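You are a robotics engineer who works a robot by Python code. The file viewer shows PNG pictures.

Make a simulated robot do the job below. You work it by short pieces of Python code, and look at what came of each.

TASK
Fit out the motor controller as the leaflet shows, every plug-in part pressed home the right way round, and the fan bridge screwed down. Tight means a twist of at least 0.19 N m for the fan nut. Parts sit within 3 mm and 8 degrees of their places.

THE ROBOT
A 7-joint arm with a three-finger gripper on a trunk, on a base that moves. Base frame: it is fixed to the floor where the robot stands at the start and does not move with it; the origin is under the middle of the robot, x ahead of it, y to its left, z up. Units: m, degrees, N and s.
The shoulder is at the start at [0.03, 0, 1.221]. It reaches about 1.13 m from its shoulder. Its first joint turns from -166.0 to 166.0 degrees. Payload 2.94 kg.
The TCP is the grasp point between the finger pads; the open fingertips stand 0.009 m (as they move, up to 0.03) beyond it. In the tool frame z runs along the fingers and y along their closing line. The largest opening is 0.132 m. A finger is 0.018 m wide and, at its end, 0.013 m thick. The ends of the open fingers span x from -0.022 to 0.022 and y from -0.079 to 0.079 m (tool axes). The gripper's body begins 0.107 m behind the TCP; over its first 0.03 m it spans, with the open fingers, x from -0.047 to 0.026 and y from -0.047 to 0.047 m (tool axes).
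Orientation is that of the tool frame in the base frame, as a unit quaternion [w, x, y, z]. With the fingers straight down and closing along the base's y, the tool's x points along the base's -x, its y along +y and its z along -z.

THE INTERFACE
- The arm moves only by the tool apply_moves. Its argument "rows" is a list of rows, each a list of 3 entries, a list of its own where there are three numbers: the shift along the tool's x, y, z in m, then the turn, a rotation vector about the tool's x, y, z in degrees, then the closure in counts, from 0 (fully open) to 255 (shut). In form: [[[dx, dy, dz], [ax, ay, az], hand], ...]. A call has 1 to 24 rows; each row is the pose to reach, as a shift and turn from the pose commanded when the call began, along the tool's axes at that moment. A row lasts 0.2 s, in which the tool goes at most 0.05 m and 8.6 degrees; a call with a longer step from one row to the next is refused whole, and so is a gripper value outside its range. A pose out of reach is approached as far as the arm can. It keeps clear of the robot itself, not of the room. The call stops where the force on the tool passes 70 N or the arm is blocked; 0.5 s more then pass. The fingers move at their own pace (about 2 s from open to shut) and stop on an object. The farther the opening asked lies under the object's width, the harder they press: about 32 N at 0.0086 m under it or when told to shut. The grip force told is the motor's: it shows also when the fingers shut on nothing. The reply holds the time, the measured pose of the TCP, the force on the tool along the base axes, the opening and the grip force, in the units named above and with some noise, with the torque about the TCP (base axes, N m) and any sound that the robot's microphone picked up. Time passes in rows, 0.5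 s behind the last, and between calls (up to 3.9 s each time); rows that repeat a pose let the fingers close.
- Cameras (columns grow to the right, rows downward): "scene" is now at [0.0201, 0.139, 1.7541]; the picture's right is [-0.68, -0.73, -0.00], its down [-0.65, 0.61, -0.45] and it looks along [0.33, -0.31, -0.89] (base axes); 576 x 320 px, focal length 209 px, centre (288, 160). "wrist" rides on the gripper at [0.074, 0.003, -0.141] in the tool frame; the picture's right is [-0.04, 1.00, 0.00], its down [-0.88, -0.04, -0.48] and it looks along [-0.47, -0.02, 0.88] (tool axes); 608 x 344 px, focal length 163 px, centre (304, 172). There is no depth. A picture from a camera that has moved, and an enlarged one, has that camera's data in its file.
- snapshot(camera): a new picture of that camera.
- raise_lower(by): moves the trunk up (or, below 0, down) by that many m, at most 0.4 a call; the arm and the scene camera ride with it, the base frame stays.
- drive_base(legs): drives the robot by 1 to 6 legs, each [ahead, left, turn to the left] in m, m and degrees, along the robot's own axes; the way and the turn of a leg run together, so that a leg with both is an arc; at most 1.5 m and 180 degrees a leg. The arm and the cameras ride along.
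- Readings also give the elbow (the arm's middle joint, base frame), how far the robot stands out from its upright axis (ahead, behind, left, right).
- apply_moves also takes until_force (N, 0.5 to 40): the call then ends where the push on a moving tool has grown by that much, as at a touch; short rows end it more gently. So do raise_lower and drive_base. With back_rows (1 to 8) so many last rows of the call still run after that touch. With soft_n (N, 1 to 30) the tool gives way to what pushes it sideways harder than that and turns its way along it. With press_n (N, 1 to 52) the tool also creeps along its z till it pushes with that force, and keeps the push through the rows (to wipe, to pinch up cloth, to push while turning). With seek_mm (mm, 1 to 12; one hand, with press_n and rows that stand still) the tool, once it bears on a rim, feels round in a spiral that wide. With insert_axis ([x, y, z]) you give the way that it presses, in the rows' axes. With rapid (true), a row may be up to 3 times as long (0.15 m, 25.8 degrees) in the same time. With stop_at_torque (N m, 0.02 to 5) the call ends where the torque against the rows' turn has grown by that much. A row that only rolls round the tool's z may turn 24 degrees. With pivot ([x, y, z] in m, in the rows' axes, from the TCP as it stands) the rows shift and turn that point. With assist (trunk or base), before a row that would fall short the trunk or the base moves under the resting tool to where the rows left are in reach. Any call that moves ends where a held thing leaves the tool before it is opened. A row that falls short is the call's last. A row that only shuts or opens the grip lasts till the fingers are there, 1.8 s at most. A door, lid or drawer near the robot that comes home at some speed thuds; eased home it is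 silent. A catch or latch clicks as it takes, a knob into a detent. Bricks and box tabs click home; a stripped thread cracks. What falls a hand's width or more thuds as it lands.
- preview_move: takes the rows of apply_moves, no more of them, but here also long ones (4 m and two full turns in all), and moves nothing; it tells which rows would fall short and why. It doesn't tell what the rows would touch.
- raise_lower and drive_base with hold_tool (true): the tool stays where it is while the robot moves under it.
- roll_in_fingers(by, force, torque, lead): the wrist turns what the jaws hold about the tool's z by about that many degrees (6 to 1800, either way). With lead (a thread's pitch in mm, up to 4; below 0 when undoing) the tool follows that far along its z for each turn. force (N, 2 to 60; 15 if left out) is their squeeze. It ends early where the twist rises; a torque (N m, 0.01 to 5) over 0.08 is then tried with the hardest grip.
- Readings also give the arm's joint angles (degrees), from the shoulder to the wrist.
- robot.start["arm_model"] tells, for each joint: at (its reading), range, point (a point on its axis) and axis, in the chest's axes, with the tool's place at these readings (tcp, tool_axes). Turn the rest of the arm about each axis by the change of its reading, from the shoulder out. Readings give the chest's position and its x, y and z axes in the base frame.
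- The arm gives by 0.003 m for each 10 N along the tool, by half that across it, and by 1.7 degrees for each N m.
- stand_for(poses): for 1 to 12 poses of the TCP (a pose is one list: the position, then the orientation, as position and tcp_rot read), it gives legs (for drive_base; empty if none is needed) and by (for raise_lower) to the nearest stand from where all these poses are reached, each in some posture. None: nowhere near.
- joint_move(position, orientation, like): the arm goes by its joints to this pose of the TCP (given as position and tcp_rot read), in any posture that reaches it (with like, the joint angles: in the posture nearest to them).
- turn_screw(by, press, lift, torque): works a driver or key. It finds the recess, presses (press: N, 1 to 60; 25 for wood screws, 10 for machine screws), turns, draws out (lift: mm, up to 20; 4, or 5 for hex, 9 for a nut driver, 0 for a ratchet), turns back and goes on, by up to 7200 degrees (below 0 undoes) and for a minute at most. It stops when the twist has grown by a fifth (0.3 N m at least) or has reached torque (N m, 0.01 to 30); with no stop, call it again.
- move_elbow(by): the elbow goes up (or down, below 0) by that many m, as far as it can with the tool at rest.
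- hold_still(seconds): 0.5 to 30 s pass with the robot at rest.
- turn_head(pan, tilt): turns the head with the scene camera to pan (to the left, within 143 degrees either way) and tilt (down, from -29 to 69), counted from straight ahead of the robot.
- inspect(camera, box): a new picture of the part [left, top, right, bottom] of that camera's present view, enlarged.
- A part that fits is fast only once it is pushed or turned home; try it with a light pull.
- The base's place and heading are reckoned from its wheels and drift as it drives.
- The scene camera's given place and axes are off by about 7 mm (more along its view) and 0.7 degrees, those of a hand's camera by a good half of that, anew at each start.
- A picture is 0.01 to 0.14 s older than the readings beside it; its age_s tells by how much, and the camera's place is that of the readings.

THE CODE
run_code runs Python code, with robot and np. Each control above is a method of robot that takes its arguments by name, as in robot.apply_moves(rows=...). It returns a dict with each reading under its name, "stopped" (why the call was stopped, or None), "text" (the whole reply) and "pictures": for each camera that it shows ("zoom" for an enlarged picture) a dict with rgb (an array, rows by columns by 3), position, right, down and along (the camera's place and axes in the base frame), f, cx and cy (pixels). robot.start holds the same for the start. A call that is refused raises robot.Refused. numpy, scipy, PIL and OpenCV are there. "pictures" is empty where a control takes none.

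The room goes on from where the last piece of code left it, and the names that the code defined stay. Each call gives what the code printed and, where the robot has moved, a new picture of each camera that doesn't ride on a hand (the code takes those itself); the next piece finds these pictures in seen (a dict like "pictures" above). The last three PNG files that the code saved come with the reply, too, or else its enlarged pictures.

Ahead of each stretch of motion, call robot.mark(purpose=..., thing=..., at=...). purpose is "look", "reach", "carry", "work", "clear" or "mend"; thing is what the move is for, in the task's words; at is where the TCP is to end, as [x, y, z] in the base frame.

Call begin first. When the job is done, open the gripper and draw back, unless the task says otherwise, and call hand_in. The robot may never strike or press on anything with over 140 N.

Request:
begin()

```text
The code runs in /workdir/runs/start0.
time_s: 0.0
position: [0.0522, -0.5088, 1.0026]
tcp_rot: [0.0, -0.001, 1.0, 0.001]
contact_force: [0.5, -0.2, -0.2]
moment: [-0.02, 0.02, 0.03]
gripper_width: 0.1323
finger_force: 0.1
joint angles: [87.6, 13.2, 27.4, 103.1, 0.0, 36.2, -87.6]
elbow: [0.0398, -0.2254, 1.5837]
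trunk travel left (down, up): [-0.285, 0.255]
robot x, y, heading: [0.0015, 0.0009, -0.2]
stands out: [0.27, 0.27, 0.27, 0.597]
chest position: [0.0003, -0.0046, 1.2197]
chest axes: [[1.0, 0.0, -0.0007], [0.0, 1.0, 0.0029], [0.0007, -0.0029, 1.0]]
head pan, tilt: [-43.1, 62.9]
at 0 s; pictures: scene
```

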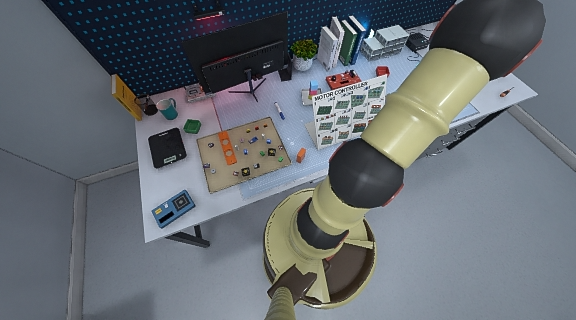

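```python
import json
from PIL import Image
print({k:v for k,v in robot.start.items() if k not in ('pictures','text')})
def save(p,name,scale=1):
    im=Image.fromarray(np.asarray(p['rgb']).astype(np.uint8))
    if scale!=1: im=im.resize((int(im.width*scale),int(im.height*scale)),Image.LANCZOS)
    im.save(name)
r=robot.inspect(camera='scene',box=[300,70,400,160]); z=r['pictures']['zoom']; save(z,'a.png'); print(z['rgb'].shape,{k:v for k,v in z.items() if k!='rgb'})
r=robot.inspect(camera='scene',box=[190,105,310,200]); z=r['pictures']['zoom']; save(z,'b.png')
r=robot.snapshot(camera='wrist'); save(r['pictures']['wrist'],'c.png',2)
print(r['text'])
```

```text
{'stopped': None, 'time_s': 0.0, 'position': [0.0522, -0.5088, 1.0026], 'tcp_rot': [0.0, -0.001, 1.0, 0.001], 'contact_force': [0.5, -0.2, -0.2], 'moment': [-0.02, 0.02, 0.03], 'gripper_width': 0.1323, 'finger_force': 0.1, 'joint angles': [87.6, 13.2, 27.4, 103.1, 0.0, 36.2, -87.6], 'elbow': [0.0398, -0.2254, 1.5837], 'trunk travel left (down, up)': [-0.285, 0.255], 'robot x, y, heading': [0.0015, 0.0009, -0.2], 'stands out': [0.27, 0.27, 0.27, 0.597], 'chest position': [0.0003, -0.0046, 1.2197], 'chest axes': [[1.0, 0.0, -0.0007], [0.0, 1.0, 0.0029], [0.0007, -0.0029, 1.0]], 'head pan, tilt': [-43.1, 62.9], 'arm_model': {'at': [87.57, 13.18, 27.37, 103.11, -0.01, 36.22, -87.56], 'range': [[-164.0, 164.0], [-84.0, 118.0], [-26.0, 95.0], [2.0, 147.0], [-164.0, 164.0], [-115.0, 115.0], [-172.0, 172.0]], 'point': [[0.0293, 0.0031, -0.1769], [0.0292, 0.0036, 0.0011], [0.0312, -0.0467, 0.2189], [0.0386, -0.2231, 0.3623], [0.0434, -0.335, 0.2809], [0.0506, -0.5018, 0.0553], [0.0507, -0.5022, -0.0147]], 'axis': [[0.0007, -0.0029, -1.0], [0.9991, 0.0425, 0.0005], [0.9991, 0.0425, 0.0005], [0.9991, 0.0425, 0.0005], [0.0257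, -0.5944, -0.8038], [0.9991, 0.0427, 0.0004], [0.0006, -0.0049, -1.0]], 'slides': [False, False, False, False, False, False, False], 'tcp': [0.0508, -0.5031, -0.2127], 'tool_axes': [[-1.0, -0.0001, -0.0006], [-0.0001, 1.0, -0.0049], [0.0006, -0.0049, -1.0]]}}
(320, 576, 3) {'position': array([0.0201, 0.139 , 1.7541]), 'right': array([-0.6833, -0.7301, -0.0017]), 'down': array([-0.6504,  0.6097, -0.4531]), 'along': array([ 0.3319, -0.3085, -0.8915]), 'f': 741.6, 'cx': 67.6, 'cy': 320.0, 'age_s': 0.043}
taken
at 0 s; pictures: a.png, b.png, c.png
```

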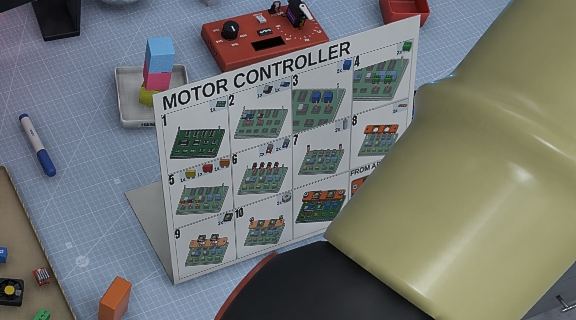

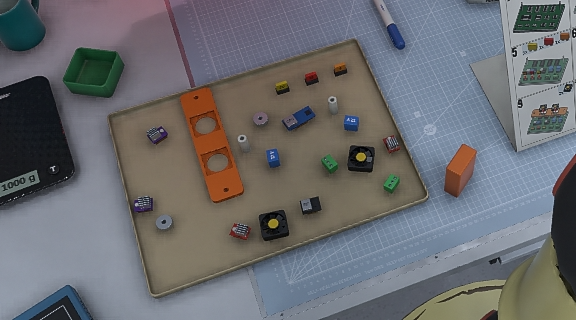

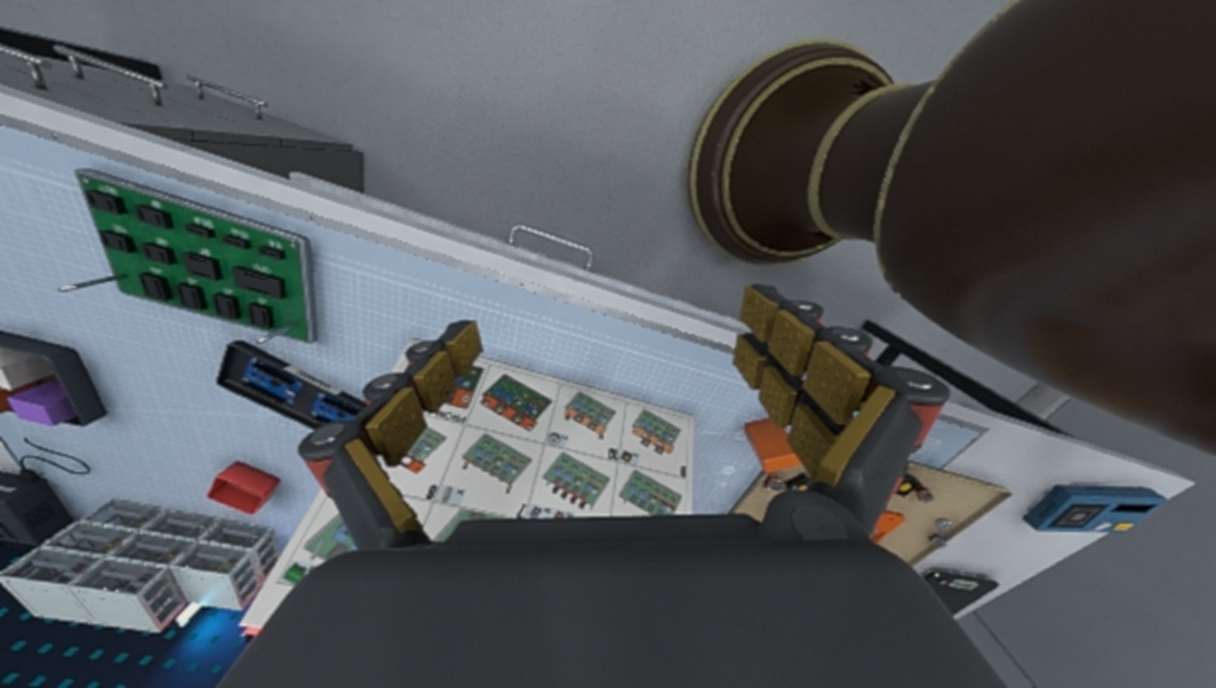

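```python
def zoom(cam,box,name=None,scale=2):
    r=robot.inspect(camera=cam,box=[float(b) for b in box]); z=r['pictures']['zoom']
    if name: save(z,name,scale)
    return z
z=zoom('scene',[310,85,390,130],'a.png',2.5);print(z['f'])
z=zoom('scene',[310,110,390,155],'b.png',2.5)
z=zoom('wrist',[190,160,360,270],'c.png',2.5);print(z['f'],z['rgb'].shape)
```

```text
1483.2
511.0 (344, 608, 3)
at 0 s; pictures: a.png, b.png, c.png
```

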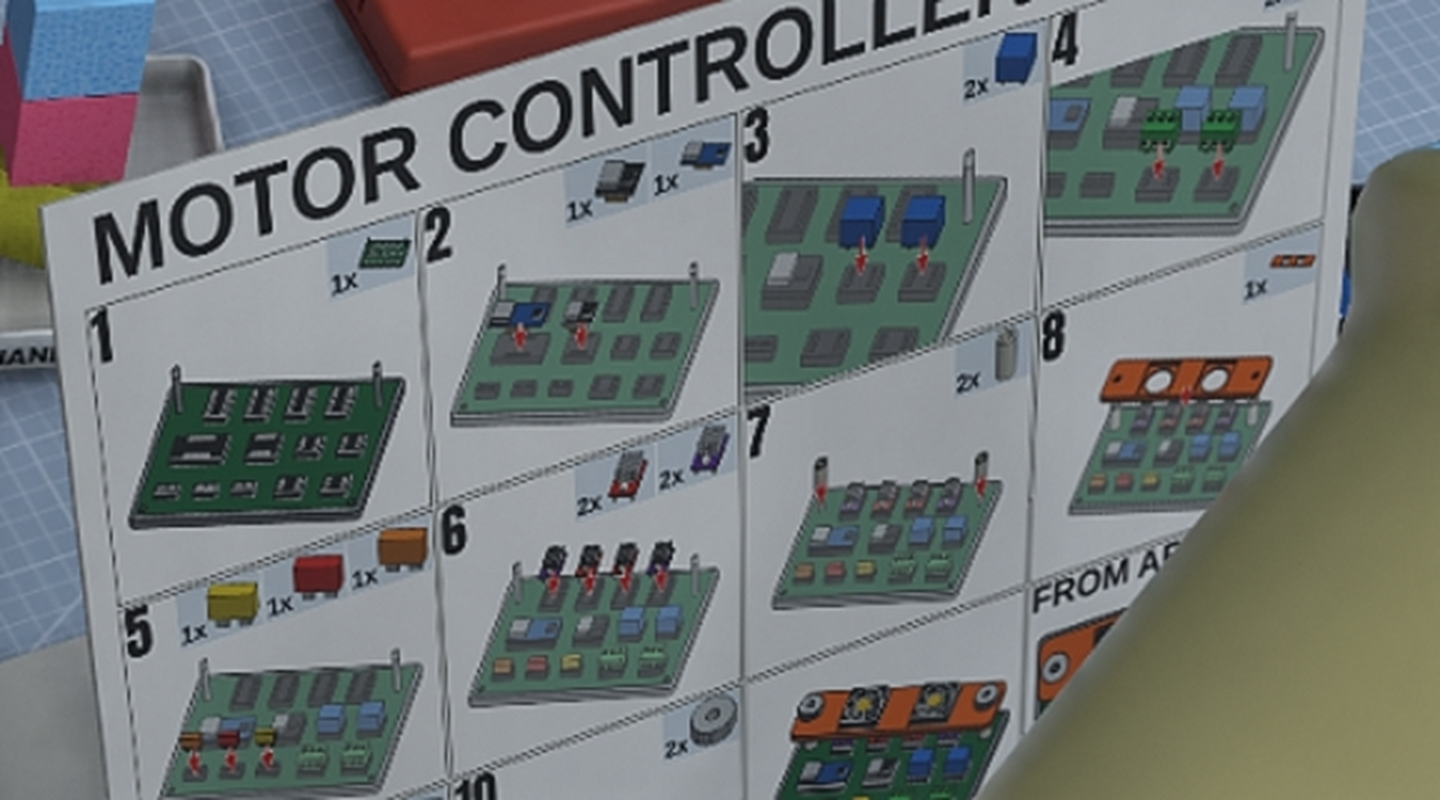

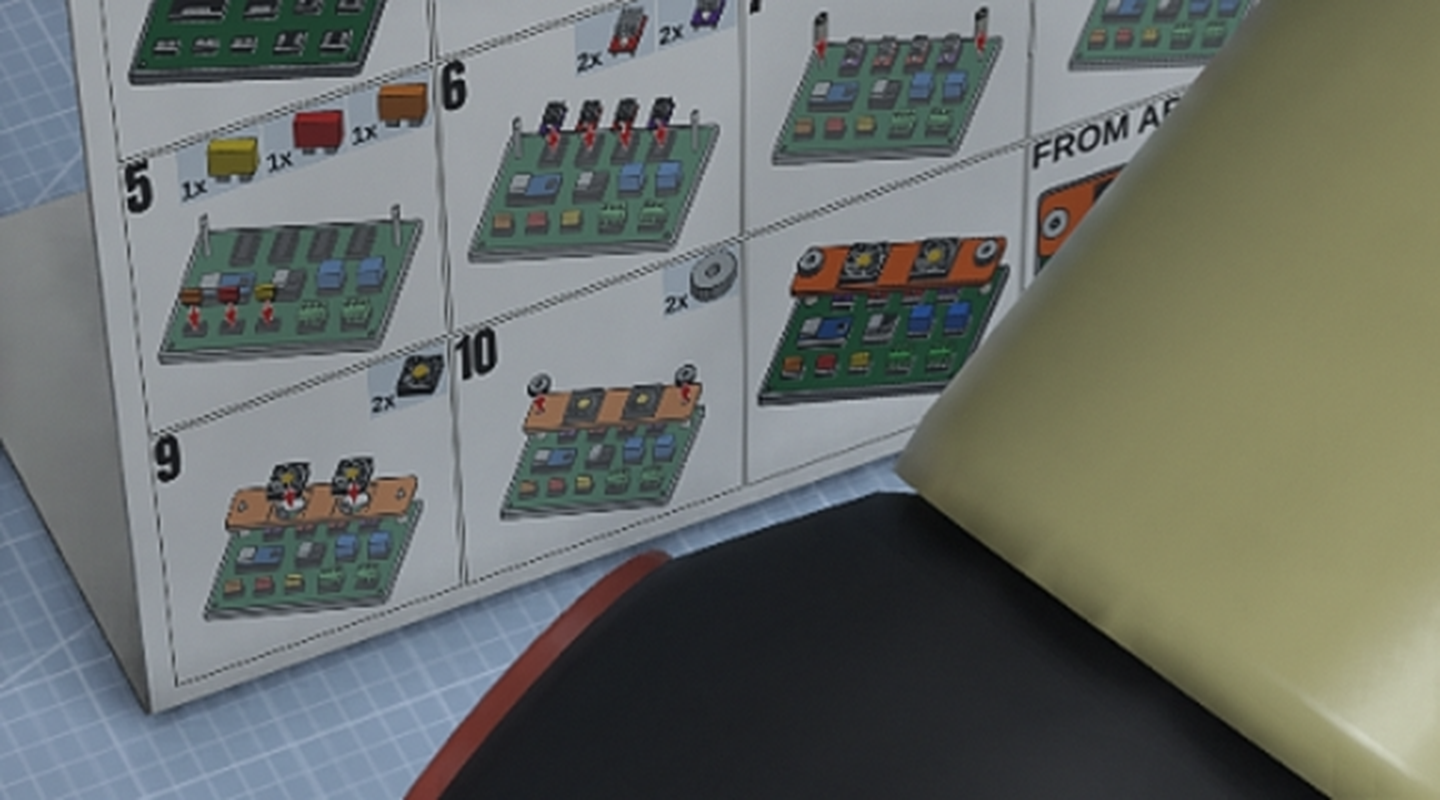

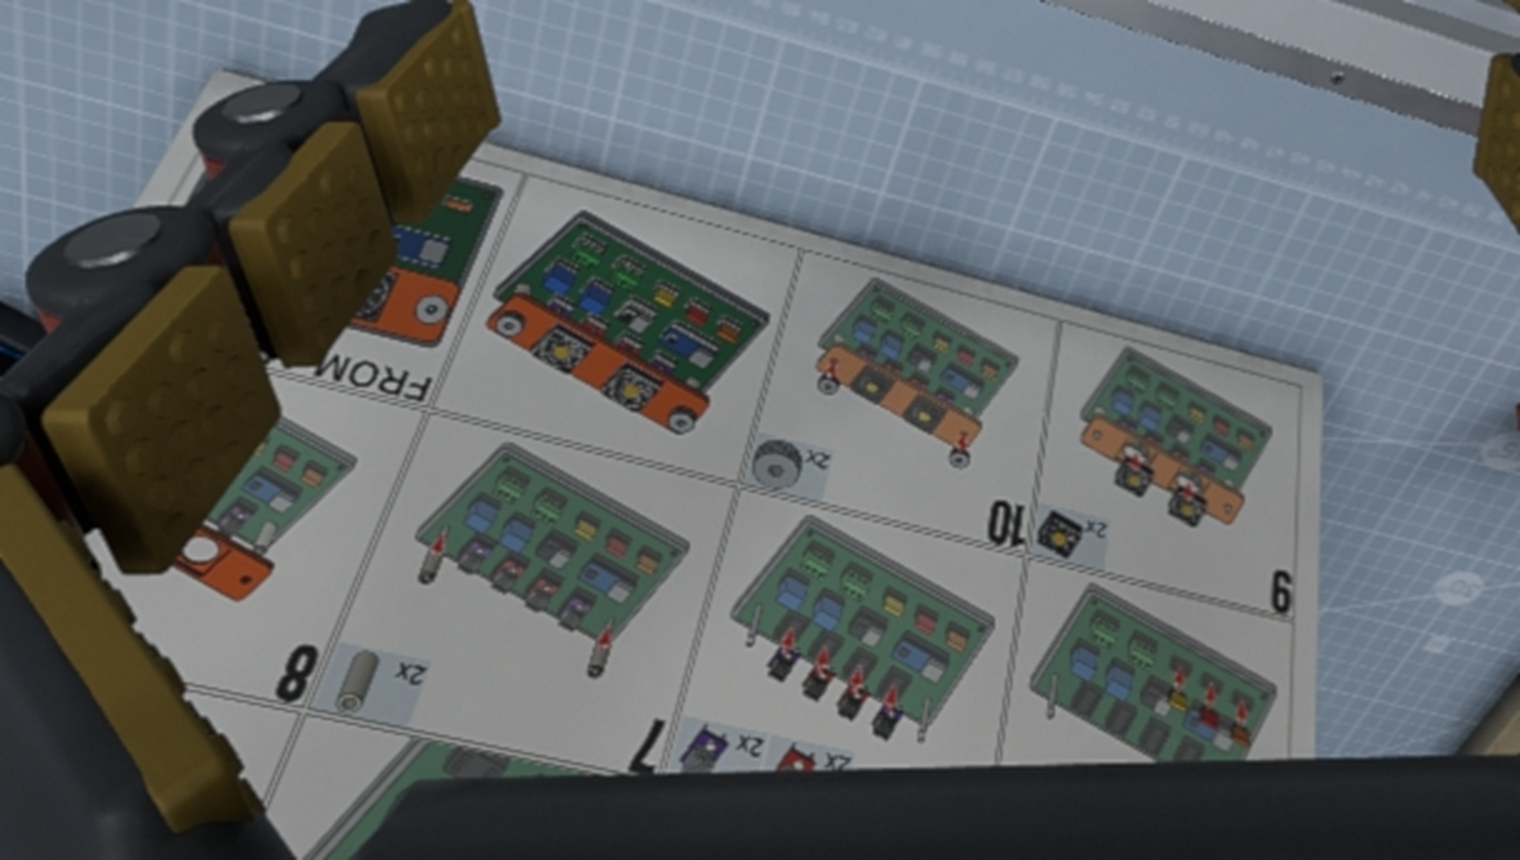

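```python
import time
zb=zoom('wrist',[30,75,170,180],'a.png',2.5);print(zb['f'],{k:v for k,v in zb.items() if k!='rgb'})
zt=zoom('scene',[195,112,295,195],'b.png',2.5);print(zt['f'])
z=zoom('wrist',[90,160,200,222],'c.png',2)
W0=robot.snapshot(camera='wrist')['pictures']['wrist']; S0=robot.snapshot(camera='scene')['pictures']['scene']
```

```text
535.4 {'position': array([-0.0219, -0.5071,  1.1445]), 'right': array([0.0433, 0.9991, 0.0013]), 'down': array([ 0.8784, -0.0386,  0.4762]), 'along': array([ 0.4758, -0.0195, -0.8793]), 'f': 535.4, 'cx': 972.3, 'cy': 317.8, 'age_s': 0.03}
804.2
at 0 s; pictures: a.png, b.png, c.png
```

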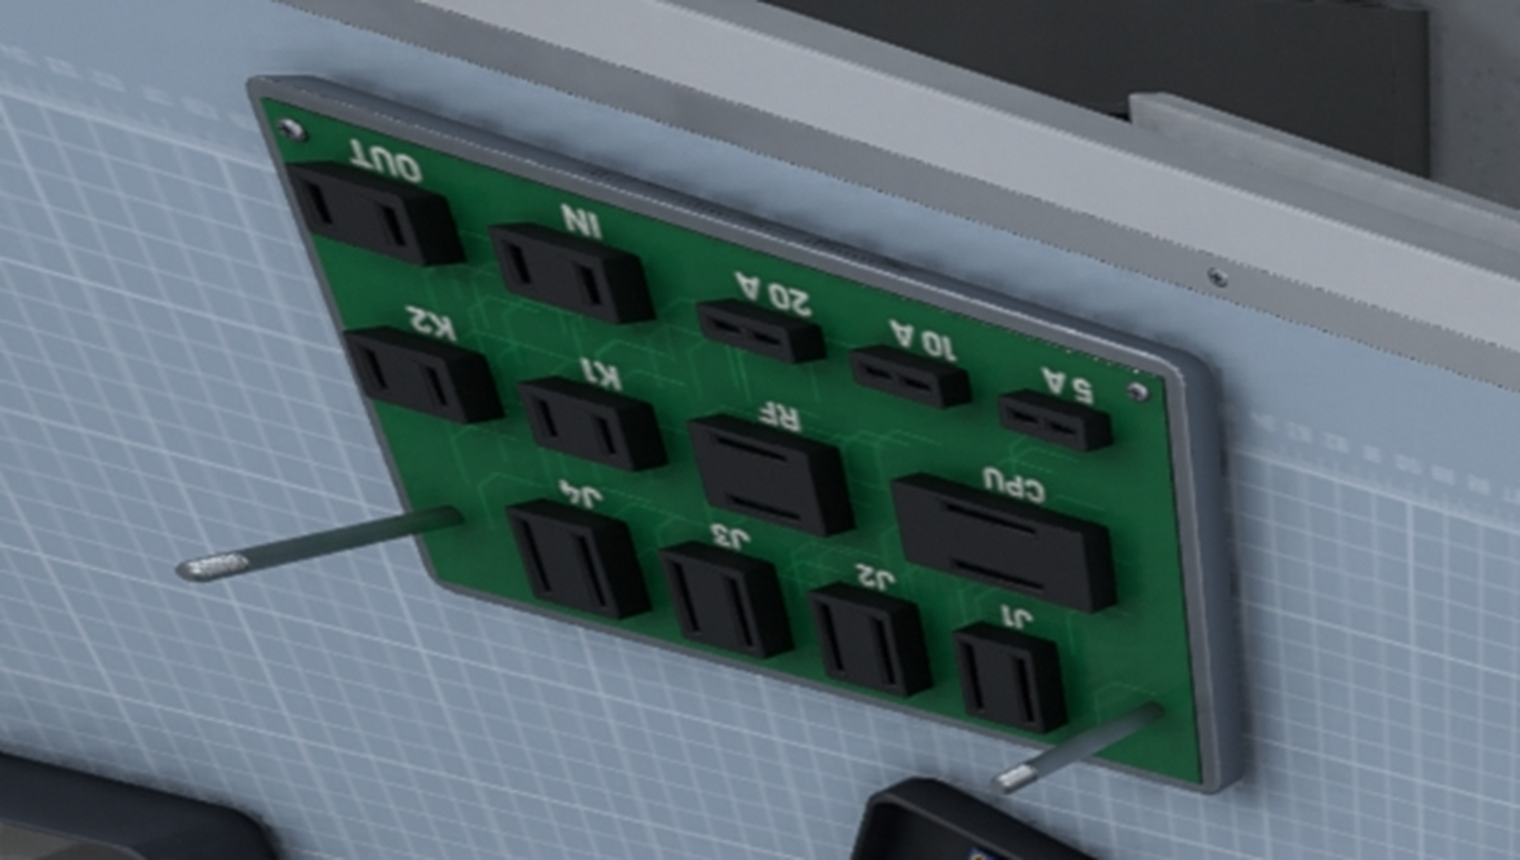

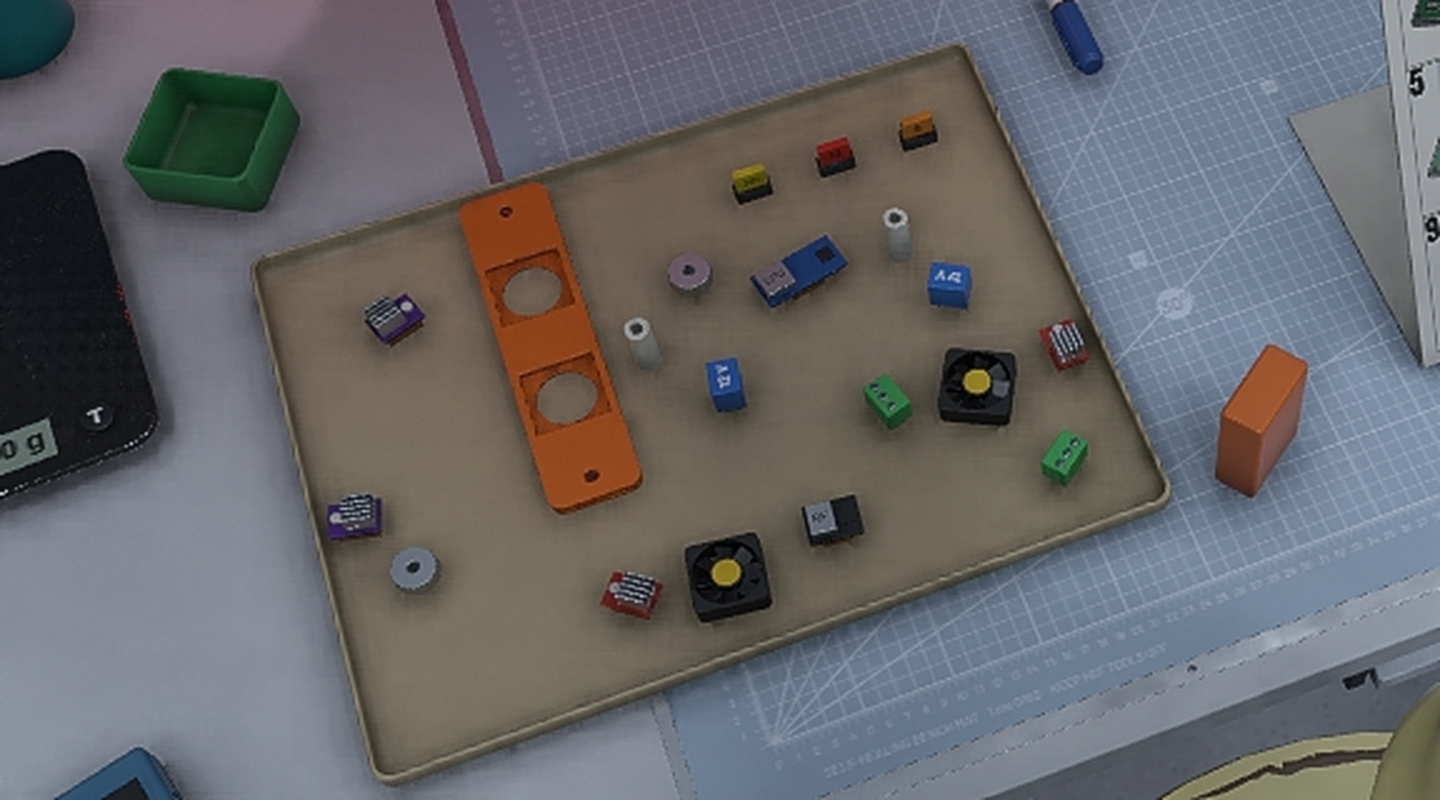

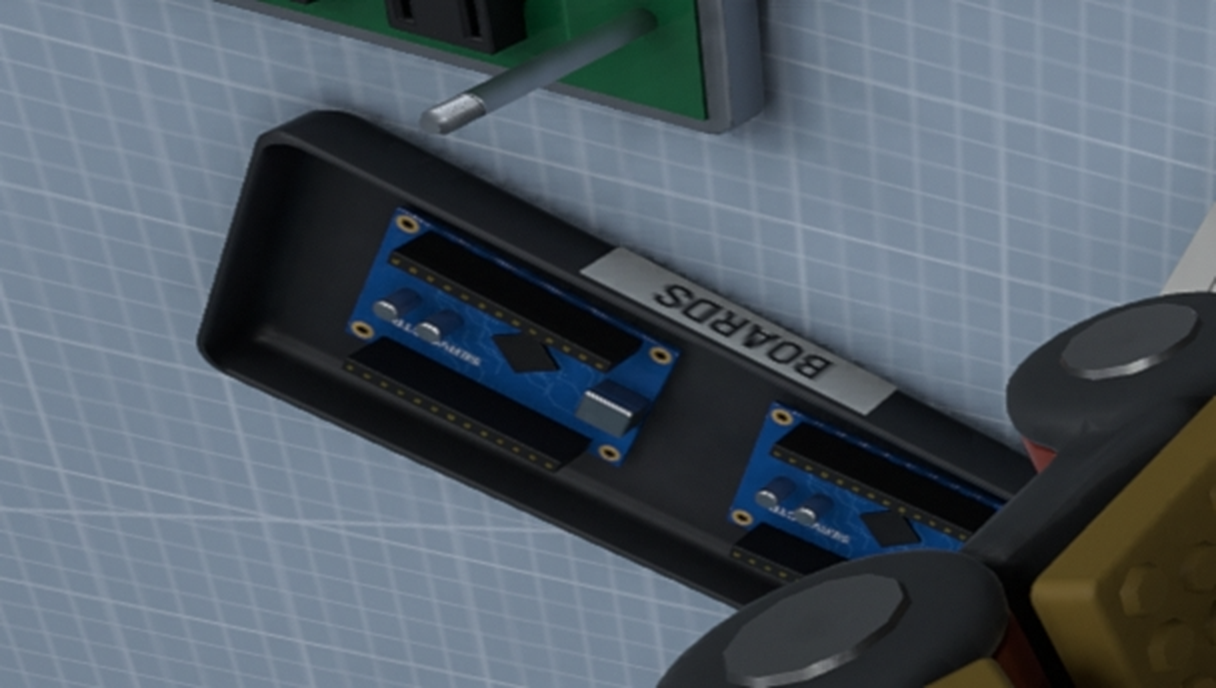

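```python
import cv2
from scipy.spatial.transform import Rotation as Rot
np.set_printoptions(precision=4,suppress=True,linewidth=160)
def ray(p,u,v):
    d=np.array(p['along'])+np.array(p['right'])*(u-p['cx'])/p['f']+np.array(p['down'])*(v-p['cy'])/p['f']
    return np.array(p['position']),d/np.linalg.norm(d)
def onz(p,u,v,z):
    o,d=ray(p,u,v); return o+d*(z-o[2])/d[2]
def proj(p,X):
    X=np.asarray(X,float)-np.array(p['position']); w=X@np.array(p['along'])
    return np.stack([p['cx']+p['f']*(X@np.array(p['right']))/w,p['cy']+p['f']*(X@np.array(p['down']))/w],-1)
def tri(rays):
    A=np.zeros((3,3));b=np.zeros(3)
    for o,d in rays:
        M=np.eye(3)-np.outer(d,d);A+=M;b+=M@o
    X=np.linalg.solve(A,b)
    return X,[float(np.linalg.norm(np.cross(X-o,d))) for o,d in rays]
zs=zoom('scene',[310,110,390,155]); zw=zoom('wrist',[190,160,360,270])
print(tri([ray(zs,152/2.5,712/2.5),ray(zw,1322/2.5,372/2.5)]))
print(tri([ray(zs,467/2.5,583/2.5),ray(zw,1060/2.5,323/2.5)]))
print(tri([ray(zs,744/2.5,485/2.5),ray(zw,802/2.5,251/2.5)]))
print(tri([ray(zt,1191/2.5,668/2.5),ray(zw,1338/2.5,78/2.5)]))
print(tri([ray(zt,1175/2.5,302/2.5),ray(zw,1460/2.5,588/2.5)]))
def ortho(p,c,size,z,res=0.001,ang=0):
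    # picture: up = heading ang (deg from +x), right = its right
    a=np.radians(ang); up=np.array([np.cos(a),np.sin(a),0]); rt=np.array([np.sin(a),-np.cos(a),0])
    W=int(size[0]/res);H=int(size[1]/res)
    uu,vv=np.meshgrid(np.arange(W)-W/2+.5,np.arange(H)-H/2+.5)
    X=np.array([c[0],c[1],z])+uu[...,None]*res*rt-vv[...,None]*res*up
    q=proj(p,X).astype(np.float32)
    return cv2.remap(np.asarray(p['rgb']).astype(np.uint8),q[...,0]-.5,q[...,1]-.5,cv2.INTER_CUBIC)
```

```text
(array([ 0.3328, -0.3821,  0.7349]), [0.0033204216795352367, 0.0033204216795353833])
(array([ 0.2957, -0.4888,  0.7413]), [0.005045599745869038, 0.005045599745868906])
(array([ 0.2601, -0.5873,  0.736 ]), [0.005549725334963914, 0.005549725334964099])
(array([ 0.4028, -0.27  ,  0.3357]), [0.010881458661079323, 0.010881458661079394])
(array([ 0.4649, -0.3076,  0.7339]), [0.0037637504768998197, 0.003763750476899951])
at 0 s; pictures: 013_zoom.png, 014_zoom.png
```

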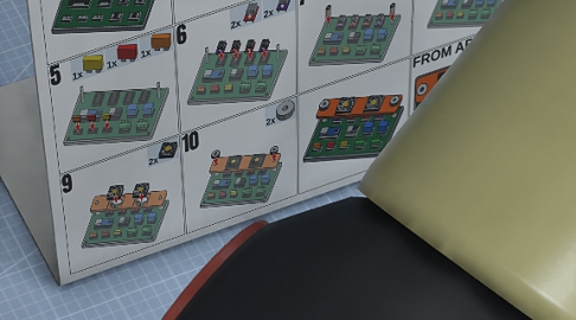

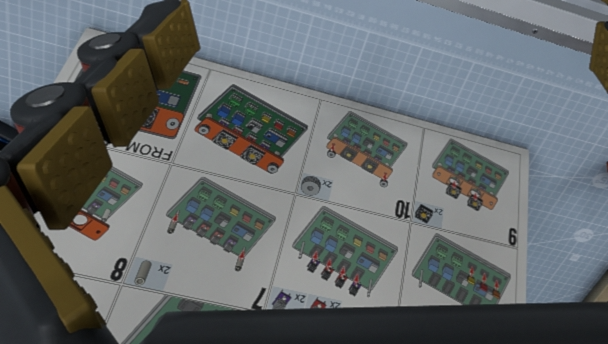

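```python
ZT=0.735
def grid_on(img,c,size,res,step=0.1):
    img=img.copy();H,W=img.shape[:2]
    for x in np.arange(np.ceil((c[0]-size[1]/2)/step)*step,c[0]+size[1]/2,step):
        v=int(H/2-(x-c[0])/res); cv2.line(img,(0,v),(W,v),(255,255,0),1); cv2.putText(img,'x%.2f'%x,(2,v-2),0,0.4,(255,0,0),1)
    for y in np.arange(np.ceil((c[1]-size[0]/2)/step)*step,c[1]+size[0]/2,step):
        u=int(W/2-(y-c[1])/res); cv2.line(img,(u,0),(u,H),(255,255,0),1); cv2.putText(img,'y%.2f'%y,(u+2,12),0,0.4,(255,0,0),1)
    return img
c=(0.4,-0.45);size=(1.8,1.2)
zs_all=zoom('scene',[130,0,560,240])
Image.fromarray(grid_on(ortho(zs_all,c,size,ZT,0.0013),c,size,0.0013)).save('a.png')
Image.fromarray(grid_on(ortho(W0,c,size,ZT,0.0013),c,size,0.0013)).save('b.png')
```

```text
at 0 s; pictures: a.png, b.png
```

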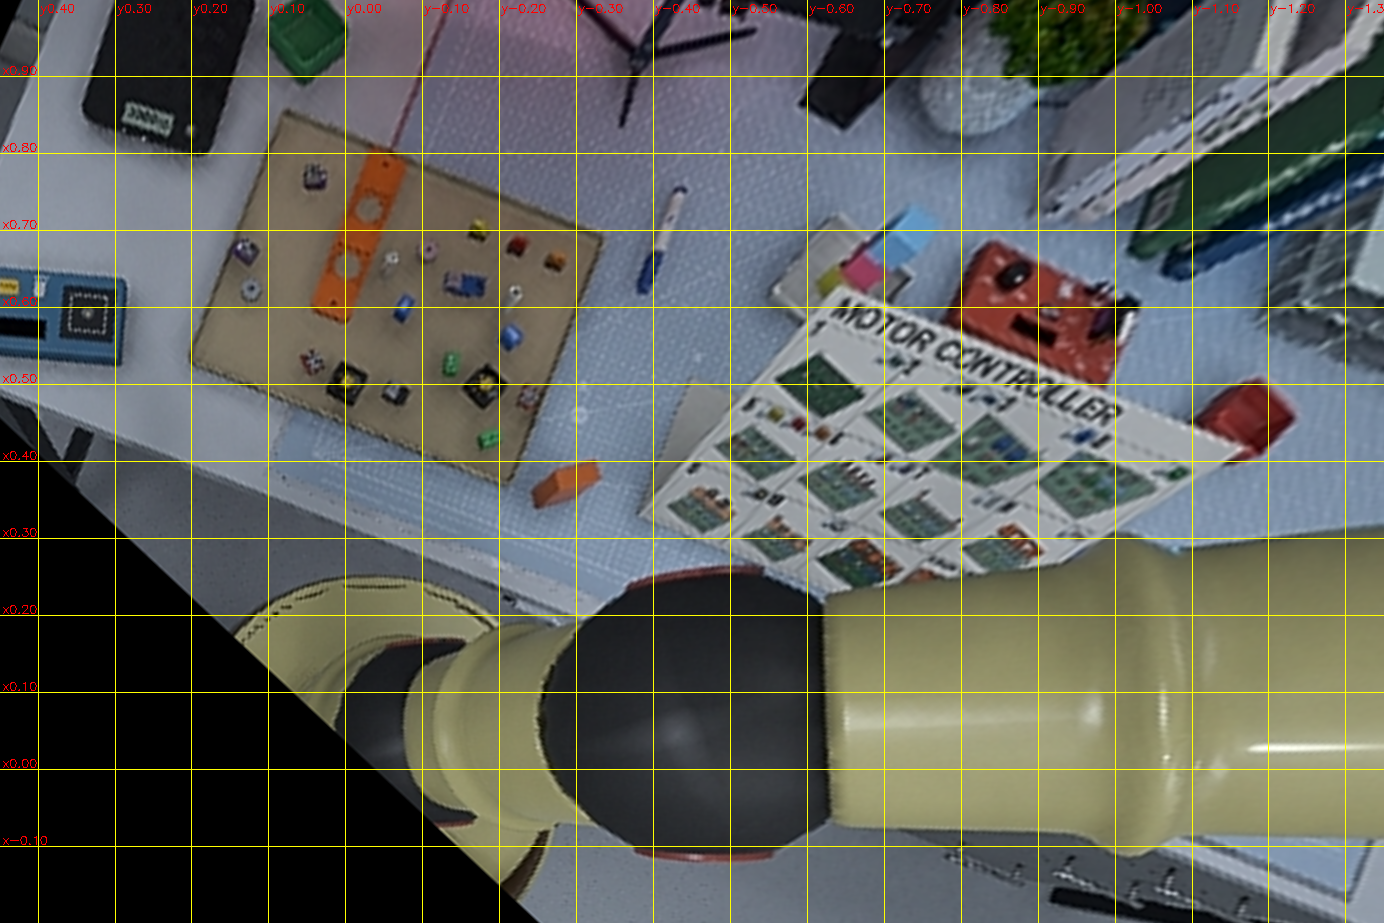

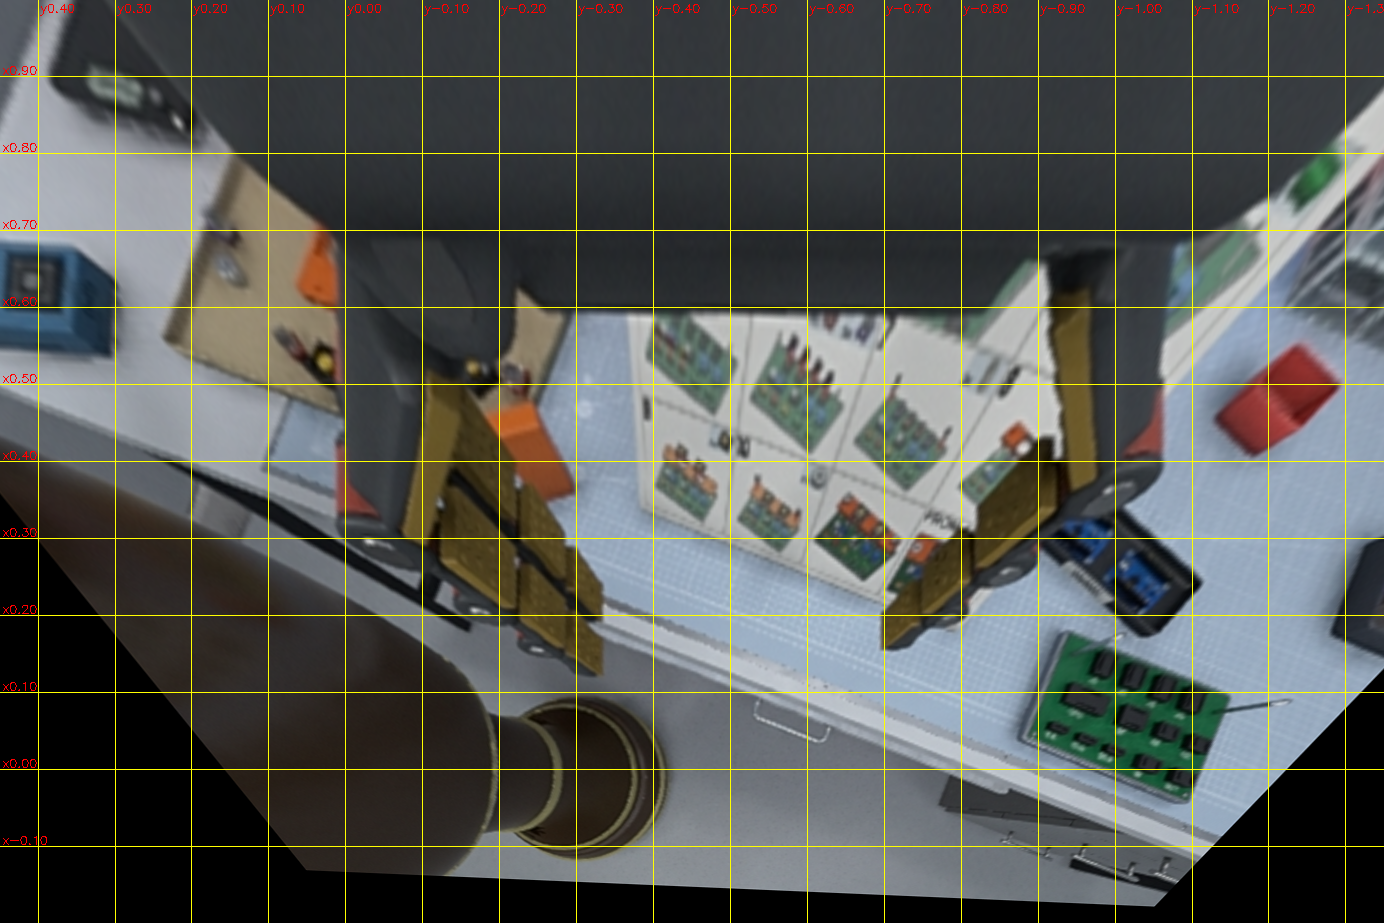

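```python
import pickle,os
def mosaic(cam,box,k=6):
    W,H=(608,344) if cam=='wrist' else (576,320)
    w,h=W/k,H/k
    l,t,r_,b=box; l=max(0,l);t=max(0,t);r_=min(W,r_);b=min(H,b)
    l=np.floor(l);t=np.floor(t)
    OW,OH=int((r_-l)*k),int((b-t)*k)
    out=np.zeros((OH,OW,3),np.uint8);zs_=[]
    nx=max(1,int(np.ceil((r_-l-1e-6)/(w-2))));ny=max(1,int(np.ceil((b-t-1e-6)/(h-2))))
    if r_-l<=w:nx=1
    if b-t<=h:ny=1
    for j in range(ny):
        for i in range(nx):
            x0=l+(i*(r_-l-w)/(nx-1) if nx>1 else 0); y0=t+(j*(b-t-h)/(ny-1) if ny>1 else 0)
            x0=min(np.round(x0*k)/k,W-w);y0=min(np.round(y0*k)/k,H-h)
            z=robot.inspect(camera=cam,box=[float(x0),float(y0),float(x0+w),float(y0+h)])['pictures']['zoom']; zs_.append(z)
            CX=(W/2-l)*k;CY=(H/2-t)*k
            M=np.float32([[1,0,CX-z['cx']],[0,1,CY-z['cy']]])
            im=cv2.warpAffine(np.asarray(z['rgb']).astype(np.uint8),M,(OW,OH),flags=cv2.INTER_LINEAR)
            m=cv2.warpAffine(np.ones((H,W),np.float32),M,(OW,OH),flags=cv2.INTER_LINEAR)>0.999
            out[m]=im[m]
    p=dict(rgb=out,f=zs_[0]['f'],cx=CX,cy=CY,cam=cam)
    for key in('position','right','down','along'): p[key]=np.mean([z[key] for z in zs_],0)
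    p['spread']=np.std([z['position'] for z in zs_],0)
    return p
t0=time.time()
MS0=mosaic('scene',[180,60,400,205]); MW0=mosaic('wrist',[20,60,400,330])
print(time.time()-t0,MS0['f'],MW0['f'],MS0['spread'],MW0['spread'],MS0['rgb'].shape)
save(MS0,'a.png');save(MW0,'b.png',0.7)
```

```text
9.280155897140503 1251.5 980.8 [0. 0. 0.] [0. 0. 0.] (870, 1320, 3)
at 0 s; pictures: a.png, b.png
```

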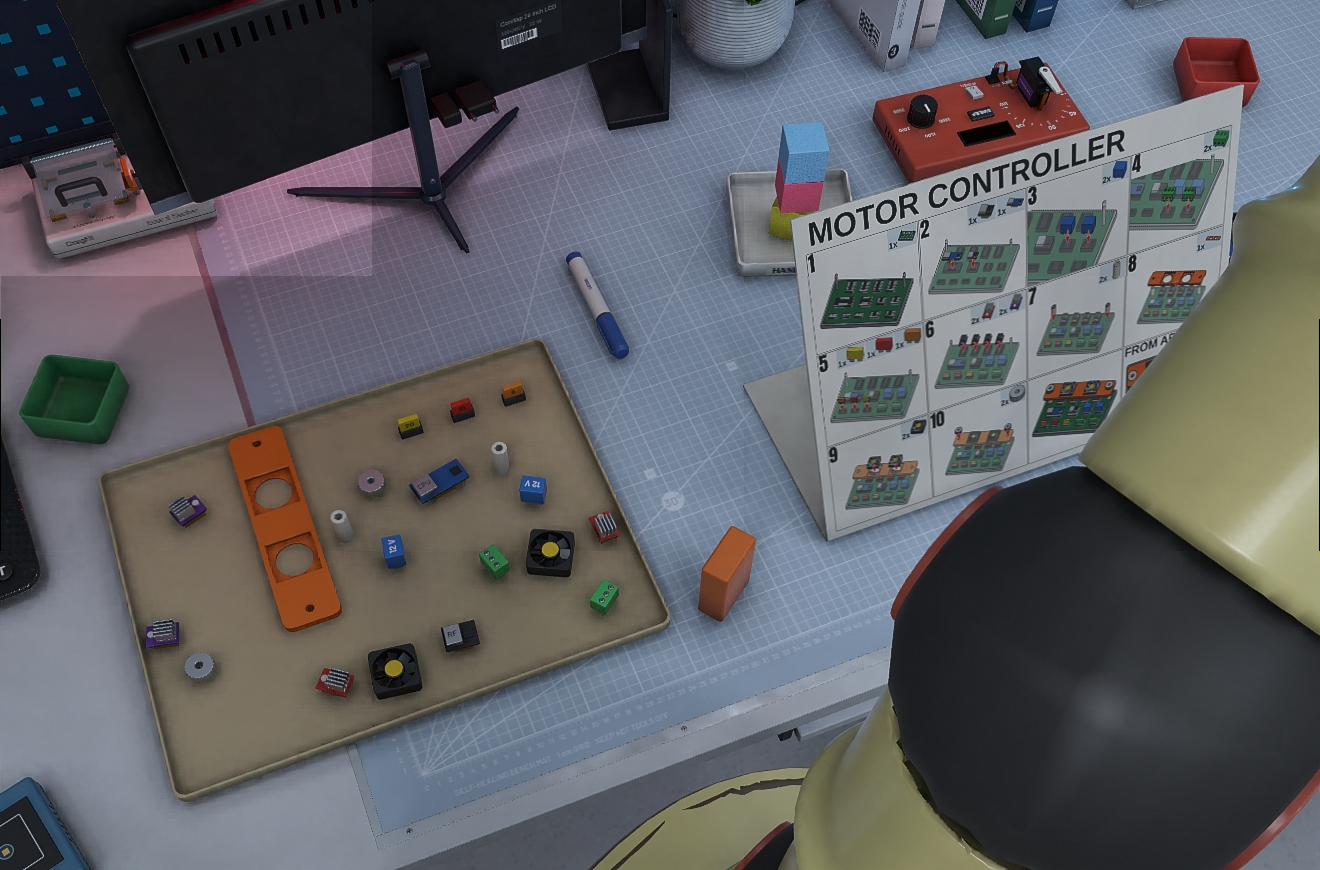

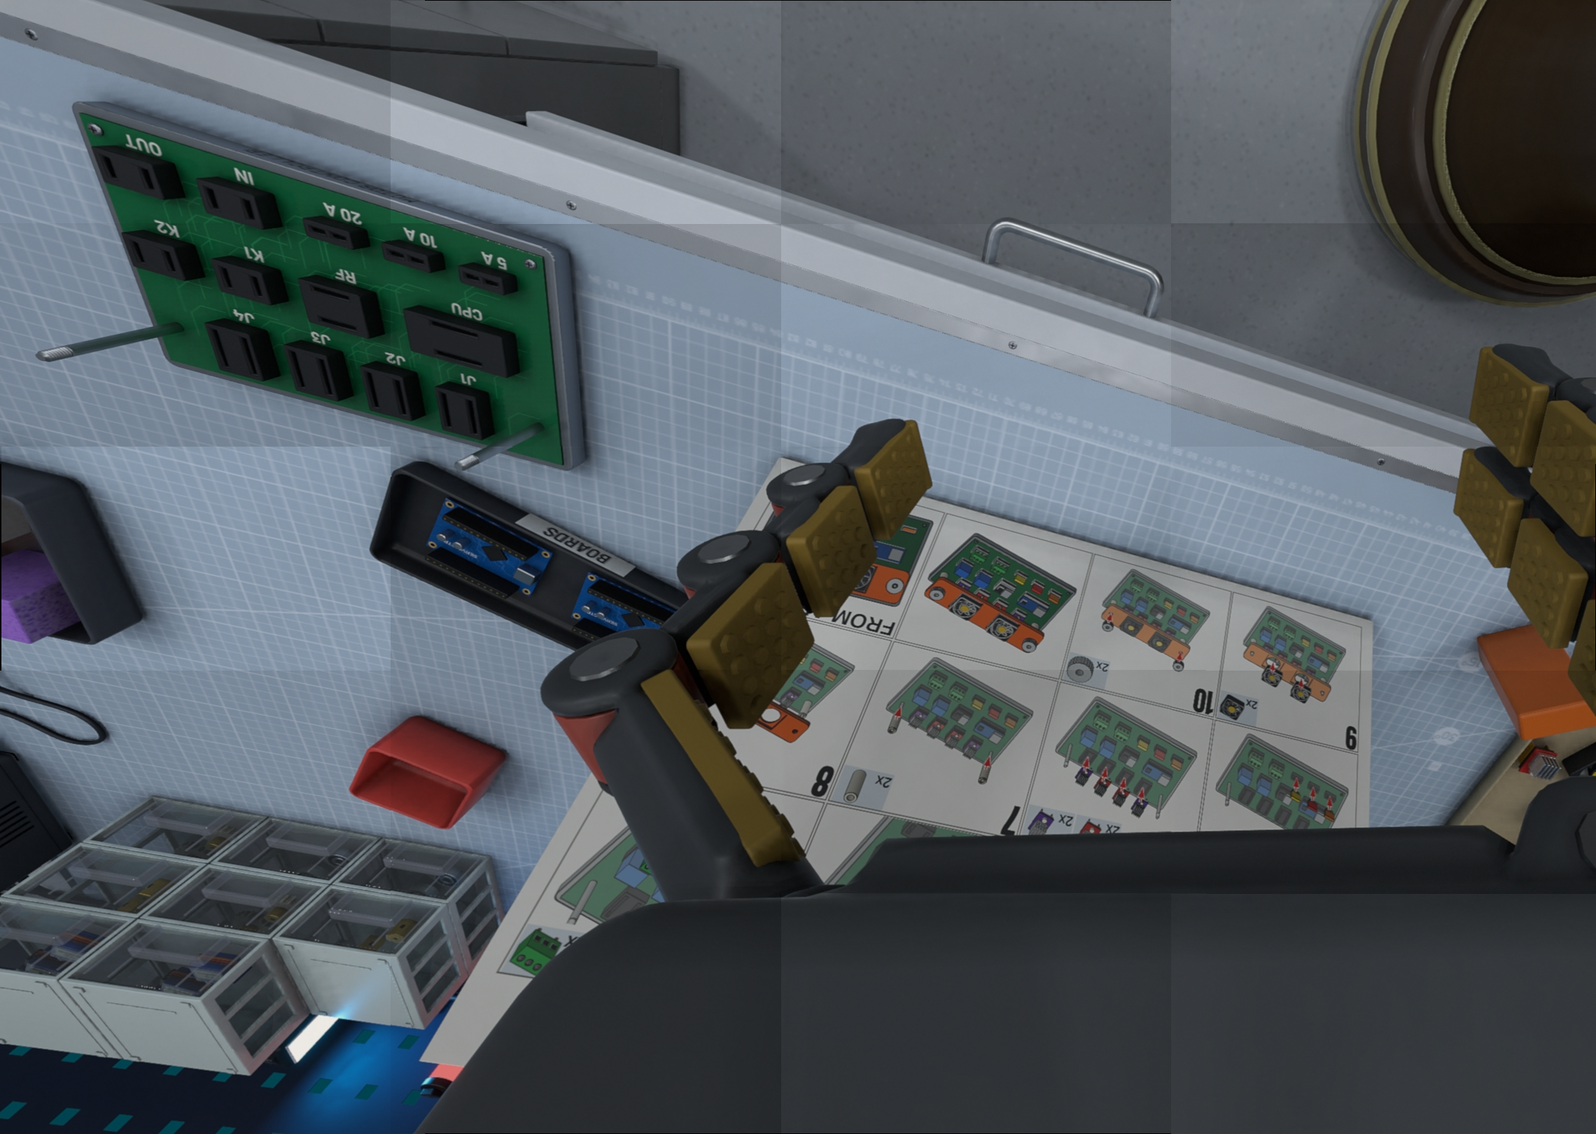

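```python
print('leaf top right',tri([ray(MS0,1243,86),ray(MW0,420/.7,1062/.7)]))
e1=onz(MW0,30/.7,35/.7,ZT);e2=onz(MW0,571/.7,205/.7,ZT);e3=onz(MW0,1012/.7,345/.7,ZT);e4=onz(MW0,1381/.7,462/.7,ZT)
print(e1,e2,e3,e4, np.linalg.norm(e2-e1),np.linalg.norm(e3-e2),np.linalg.norm(e4-e3))
print(onz(MS0,684,729,ZT),onz(MS0,409,831,ZT))
d=e4-e1;print('desk ang',np.degrees(np.arctan2(d[1],d[0]))-90)
DA=np.radians(-20.3)
eN=np.array([np.cos(DA),np.sin(DA),0]);eS=np.array([-np.sin(DA),np.cos(DA),0])
def sn(X): X=np.asarray(X);return np.array([X@eS,X@eN,X[2]])
def xy(s,n,z=0): return s*eS+n*eN+np.array([0,0,z])
print('edge screws',sn(e1),sn(e4))
for nm,(u,v) in dict(OUT=(128,167),K2=(152,252),J4=(235,345),f5=(480,275),J1=(458,407),CPU=(455,340)).items(): print(nm,sn(onz(MW0,u/.7,v/.7,0.76)))
for nm,(u,v) in dict(p1=(186,510),p2=(162,632),nut=(199,665),cpu=(440,480),f20=(409,422),br=(284,527)).items(): print(nm,sn(onz(MS0,u,v,0.75)))
print('leaf',sn(onz(MS0,830,540,ZT)),sn(onz(MW0,782/.7,458/.7,ZT)))
def Rtool(yaw):
    # yaw: heading (deg) the wrist camera looks toward = tool -x
    a=np.radians(yaw); x=-np.array([np.cos(a),np.sin(a),0]); z=np.array([0,0,-1.]); return np.stack([x,np.cross(z,x),z],1)
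def quat(R): q=Rot.from_matrix(R).as_quat(); return [float(q[3]),float(q[0]),float(q[1]),float(q[2])]
def Rq(q): return Rot.from_quat([q[1],q[2],q[3],q[0]]).as_matrix()
P=[onz(MS0,186,510,0.77),onz(MS0,162,632,0.77),onz(MW0,128/.7,167/.7,0.77),onz(MW0,175/.7,328/.7,0.77)]
print(robot.stand_for(poses=[list(map(float,p))+quat(Rtool(-20)) for p in P]))
```

```text
leaf top right (array([ 0.3085, -0.8281,  1.0092]), [0.0075729448829366195, 0.007572944882936736])
[-0.0754 -1.0909  0.735 ] [ 0.0154 -0.8569  0.735 ] [ 0.1069 -0.6238  0.735 ] [ 0.1988 -0.3891  0.735 ] 0.2509494244003546 0.2503900615860059 0.2520630314018804
[ 0.2864 -0.1506  0.735 ] [0.378  0.0799 0.735 ]
desk ang -21.34510080047403
edge screws [-1.0493  0.3078  0.735 ] [-0.296   0.3215  0.735 ]
OUT [-0.9933  0.3518  0.76  ]
K2 [-0.9977  0.3976  0.76  ]
J4 [-0.9719  0.4441  0.76  ]
f5 [-0.8306  0.3569  0.76  ]
J1 [-0.8562  0.4478  0.76  ]
CPU [-0.8504  0.402   0.76  ]
p1 [0.3025 0.6965 0.75  ]
p2 [0.3517 0.5802 0.75  ]
nut [0.329  0.5358 0.75  ]
cpu [0.0732 0.6357 0.75  ]
f20 [0.0798 0.7105 0.75  ]
br [0.223 0.643 0.75 ]
leaf [-0.2432  0.4407  0.735 ] [-0.6803  0.4415  0.735 ]
{'stopped': None, 'text': 'legs: [[0.075, -0.3, 0.0]]\nby: 0.0', 'legs': [[0.075, -0.3, 0.0]], 'by': 0.0, 'pictures': {}}
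at 0 s; pictures: scene
```

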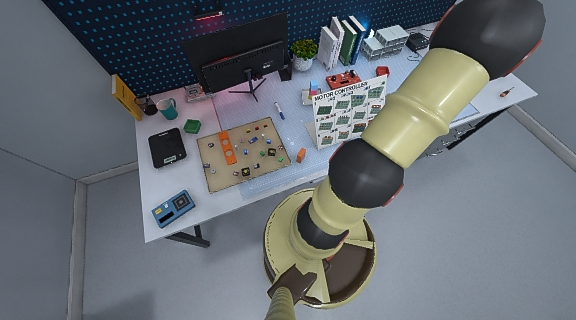

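```python
DA=np.radians(-21.3)
eN=np.array([np.cos(DA),np.sin(DA),0]);eS=np.array([-np.sin(DA),np.cos(DA),0])
for (u,v) in [(900,283),(940,315),(1000,350),(1100,405),(1210,450),(935,85),(970,40),(1010,2),(870,240),(890,87)]:
    o,d=ray(W0,u/2,v/2); t=-(o[:2]@d[:2])/(d[:2]@d[:2]); X=o+t*d; print((u,v),'R %.3f z %.3f'%(np.linalg.norm(X[:2]),X[2]))
print(sn(e1),sn(e4),'handle',sn(onz(MW0,1000/.7,222/.7,0.68)),sn(onz(MW0,1155/.7,275/.7,0.68)))
AM=robot.start['arm_model']
def fk(q,allp=False):
    pts=[np.array(p,float) for p in AM['point']]+[np.array(AM['tcp'],float)]; ax=[np.array(a,float)/np.linalg.norm(a) for a in AM['axis']]
    R=np.array(AM['tool_axes'],float).T
    for i in range(7):
        Ri=Rot.from_rotvec(ax[i]*np.radians(q[i]-AM['at'][i])).as_matrix()
        for j in range(i+1,8): pts[j]=pts[i]+Ri@(pts[j]-pts[i])
        for j in range(i+1,7): ax[j]=Ri@ax[j]
        R=Ri@R
    return (np.array(pts),R) if allp else (pts[7],R)
print(fk([0,0,0,0,0,0,0],True))
```

```text
(900, 283) R 0.167 z 0.655
(940, 315) R 0.185 z 0.746
(1000, 350) R 0.193 z 0.830
(1100, 405) R 0.199 z 0.920
(1210, 450) R 0.194 z 0.975
(935, 85) R 0.109 z 0.538
(970, 40) R 0.149 z 0.593
(1010, 2) R 0.172 z 0.643
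(870, 240) R 0.121 z 0.530
(890, 87) R 0.123 z 0.452
[-1.0437  0.326   0.735 ] [-0.2903  0.3266  0.735 ] handle [-0.5747  0.2697  0.68  ] [-0.4704  0.2696  0.68  ]
(array([[ 0.0293,  0.0031, -0.1769],
       [ 0.0292,  0.0036,  0.0011],
       [ 0.029 ,  0.0043,  0.2246],
       [ 0.0705,  0.0049,  0.4483],
       [ 0.0288,  0.0053,  0.5803],
       [ 0.0286,  0.0061,  0.861 ],
       [ 0.0285,  0.0064,  0.931 ],
       [ 0.0284,  0.0071,  1.129 ]]), array([[ 1.    , -0.0001, -0.0006],
       [ 0.0001,  1.    ,  0.003 ],
       [ 0.0006, -0.003 ,  1.    ]]))
at 0 s; pictures: none, as the robot has not moved
```

```python
LOG=[]
cur=dict(robot.start)
def upd(r,show=True):
    global cur
    cur=r; LOG.append({k:v for k,v in r.items() if k!='pictures'})
    if show:
        p=np.array(r['position'])
        print('t %.1f'%r['time_s'],'pos',p,'sn',sn(p)[:2],'F',r['contact_force'],'M',r['moment'],'w',r['gripper_width'],'gf',r['finger_force'],'stop',r['stopped'])
    return r
MW0['tcp']=np.array(cur['position']);MW0['R']=Rq(cur['tcp_rot'])
g=xy(-0.255,0.075)
robot.mark(purpose='reach',thing='stand between the parts tray and the motor controller',at=[0.052+g[0],-0.509+g[1],1.003])
r=upd(robot.drive_base(legs=[[float(g[0]),float(g[1]),0.0]]));print(r['text'])
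```

```text
t 2.2 pos [ 0.0273 -0.7779  1.0027] sn [-0.7148  0.308 ] F [-0.3, -0.1, 0.4] M [0.05, -0.01, 0.01] w 0.1323 gf 0.1 stop None
time_s: 2.2
position: [0.0273, -0.7779, 1.0027]
tcp_rot: [0.0, -0.001, 1.0, 0.002]
contact_force: [-0.3, -0.1, 0.4]
moment: [0.05, -0.01, 0.01]
gripper_width: 0.1323
finger_force: 0.1
joint angles: [87.5, 12.8, 27.4, 103.5, -0.1, 36.2, -87.5]
elbow: [0.0171, -0.4948, 1.5828]
trunk travel left (down, up): [-0.285, 0.255]
robot x, y, heading: [-0.0246, -0.2698, -0.1]
stands out: [0.27, 0.27, 0.27, 0.598]
chest position: [-0.0245, -0.2756, 1.2191]
chest axes: [[1.0, -0.0002, -0.0004], [0.0002, 1.0, 0.0056], [0.0004, -0.0056, 1.0]]
head pan, tilt: [-43.1, 62.9]
at 2 s; pictures: scene
```

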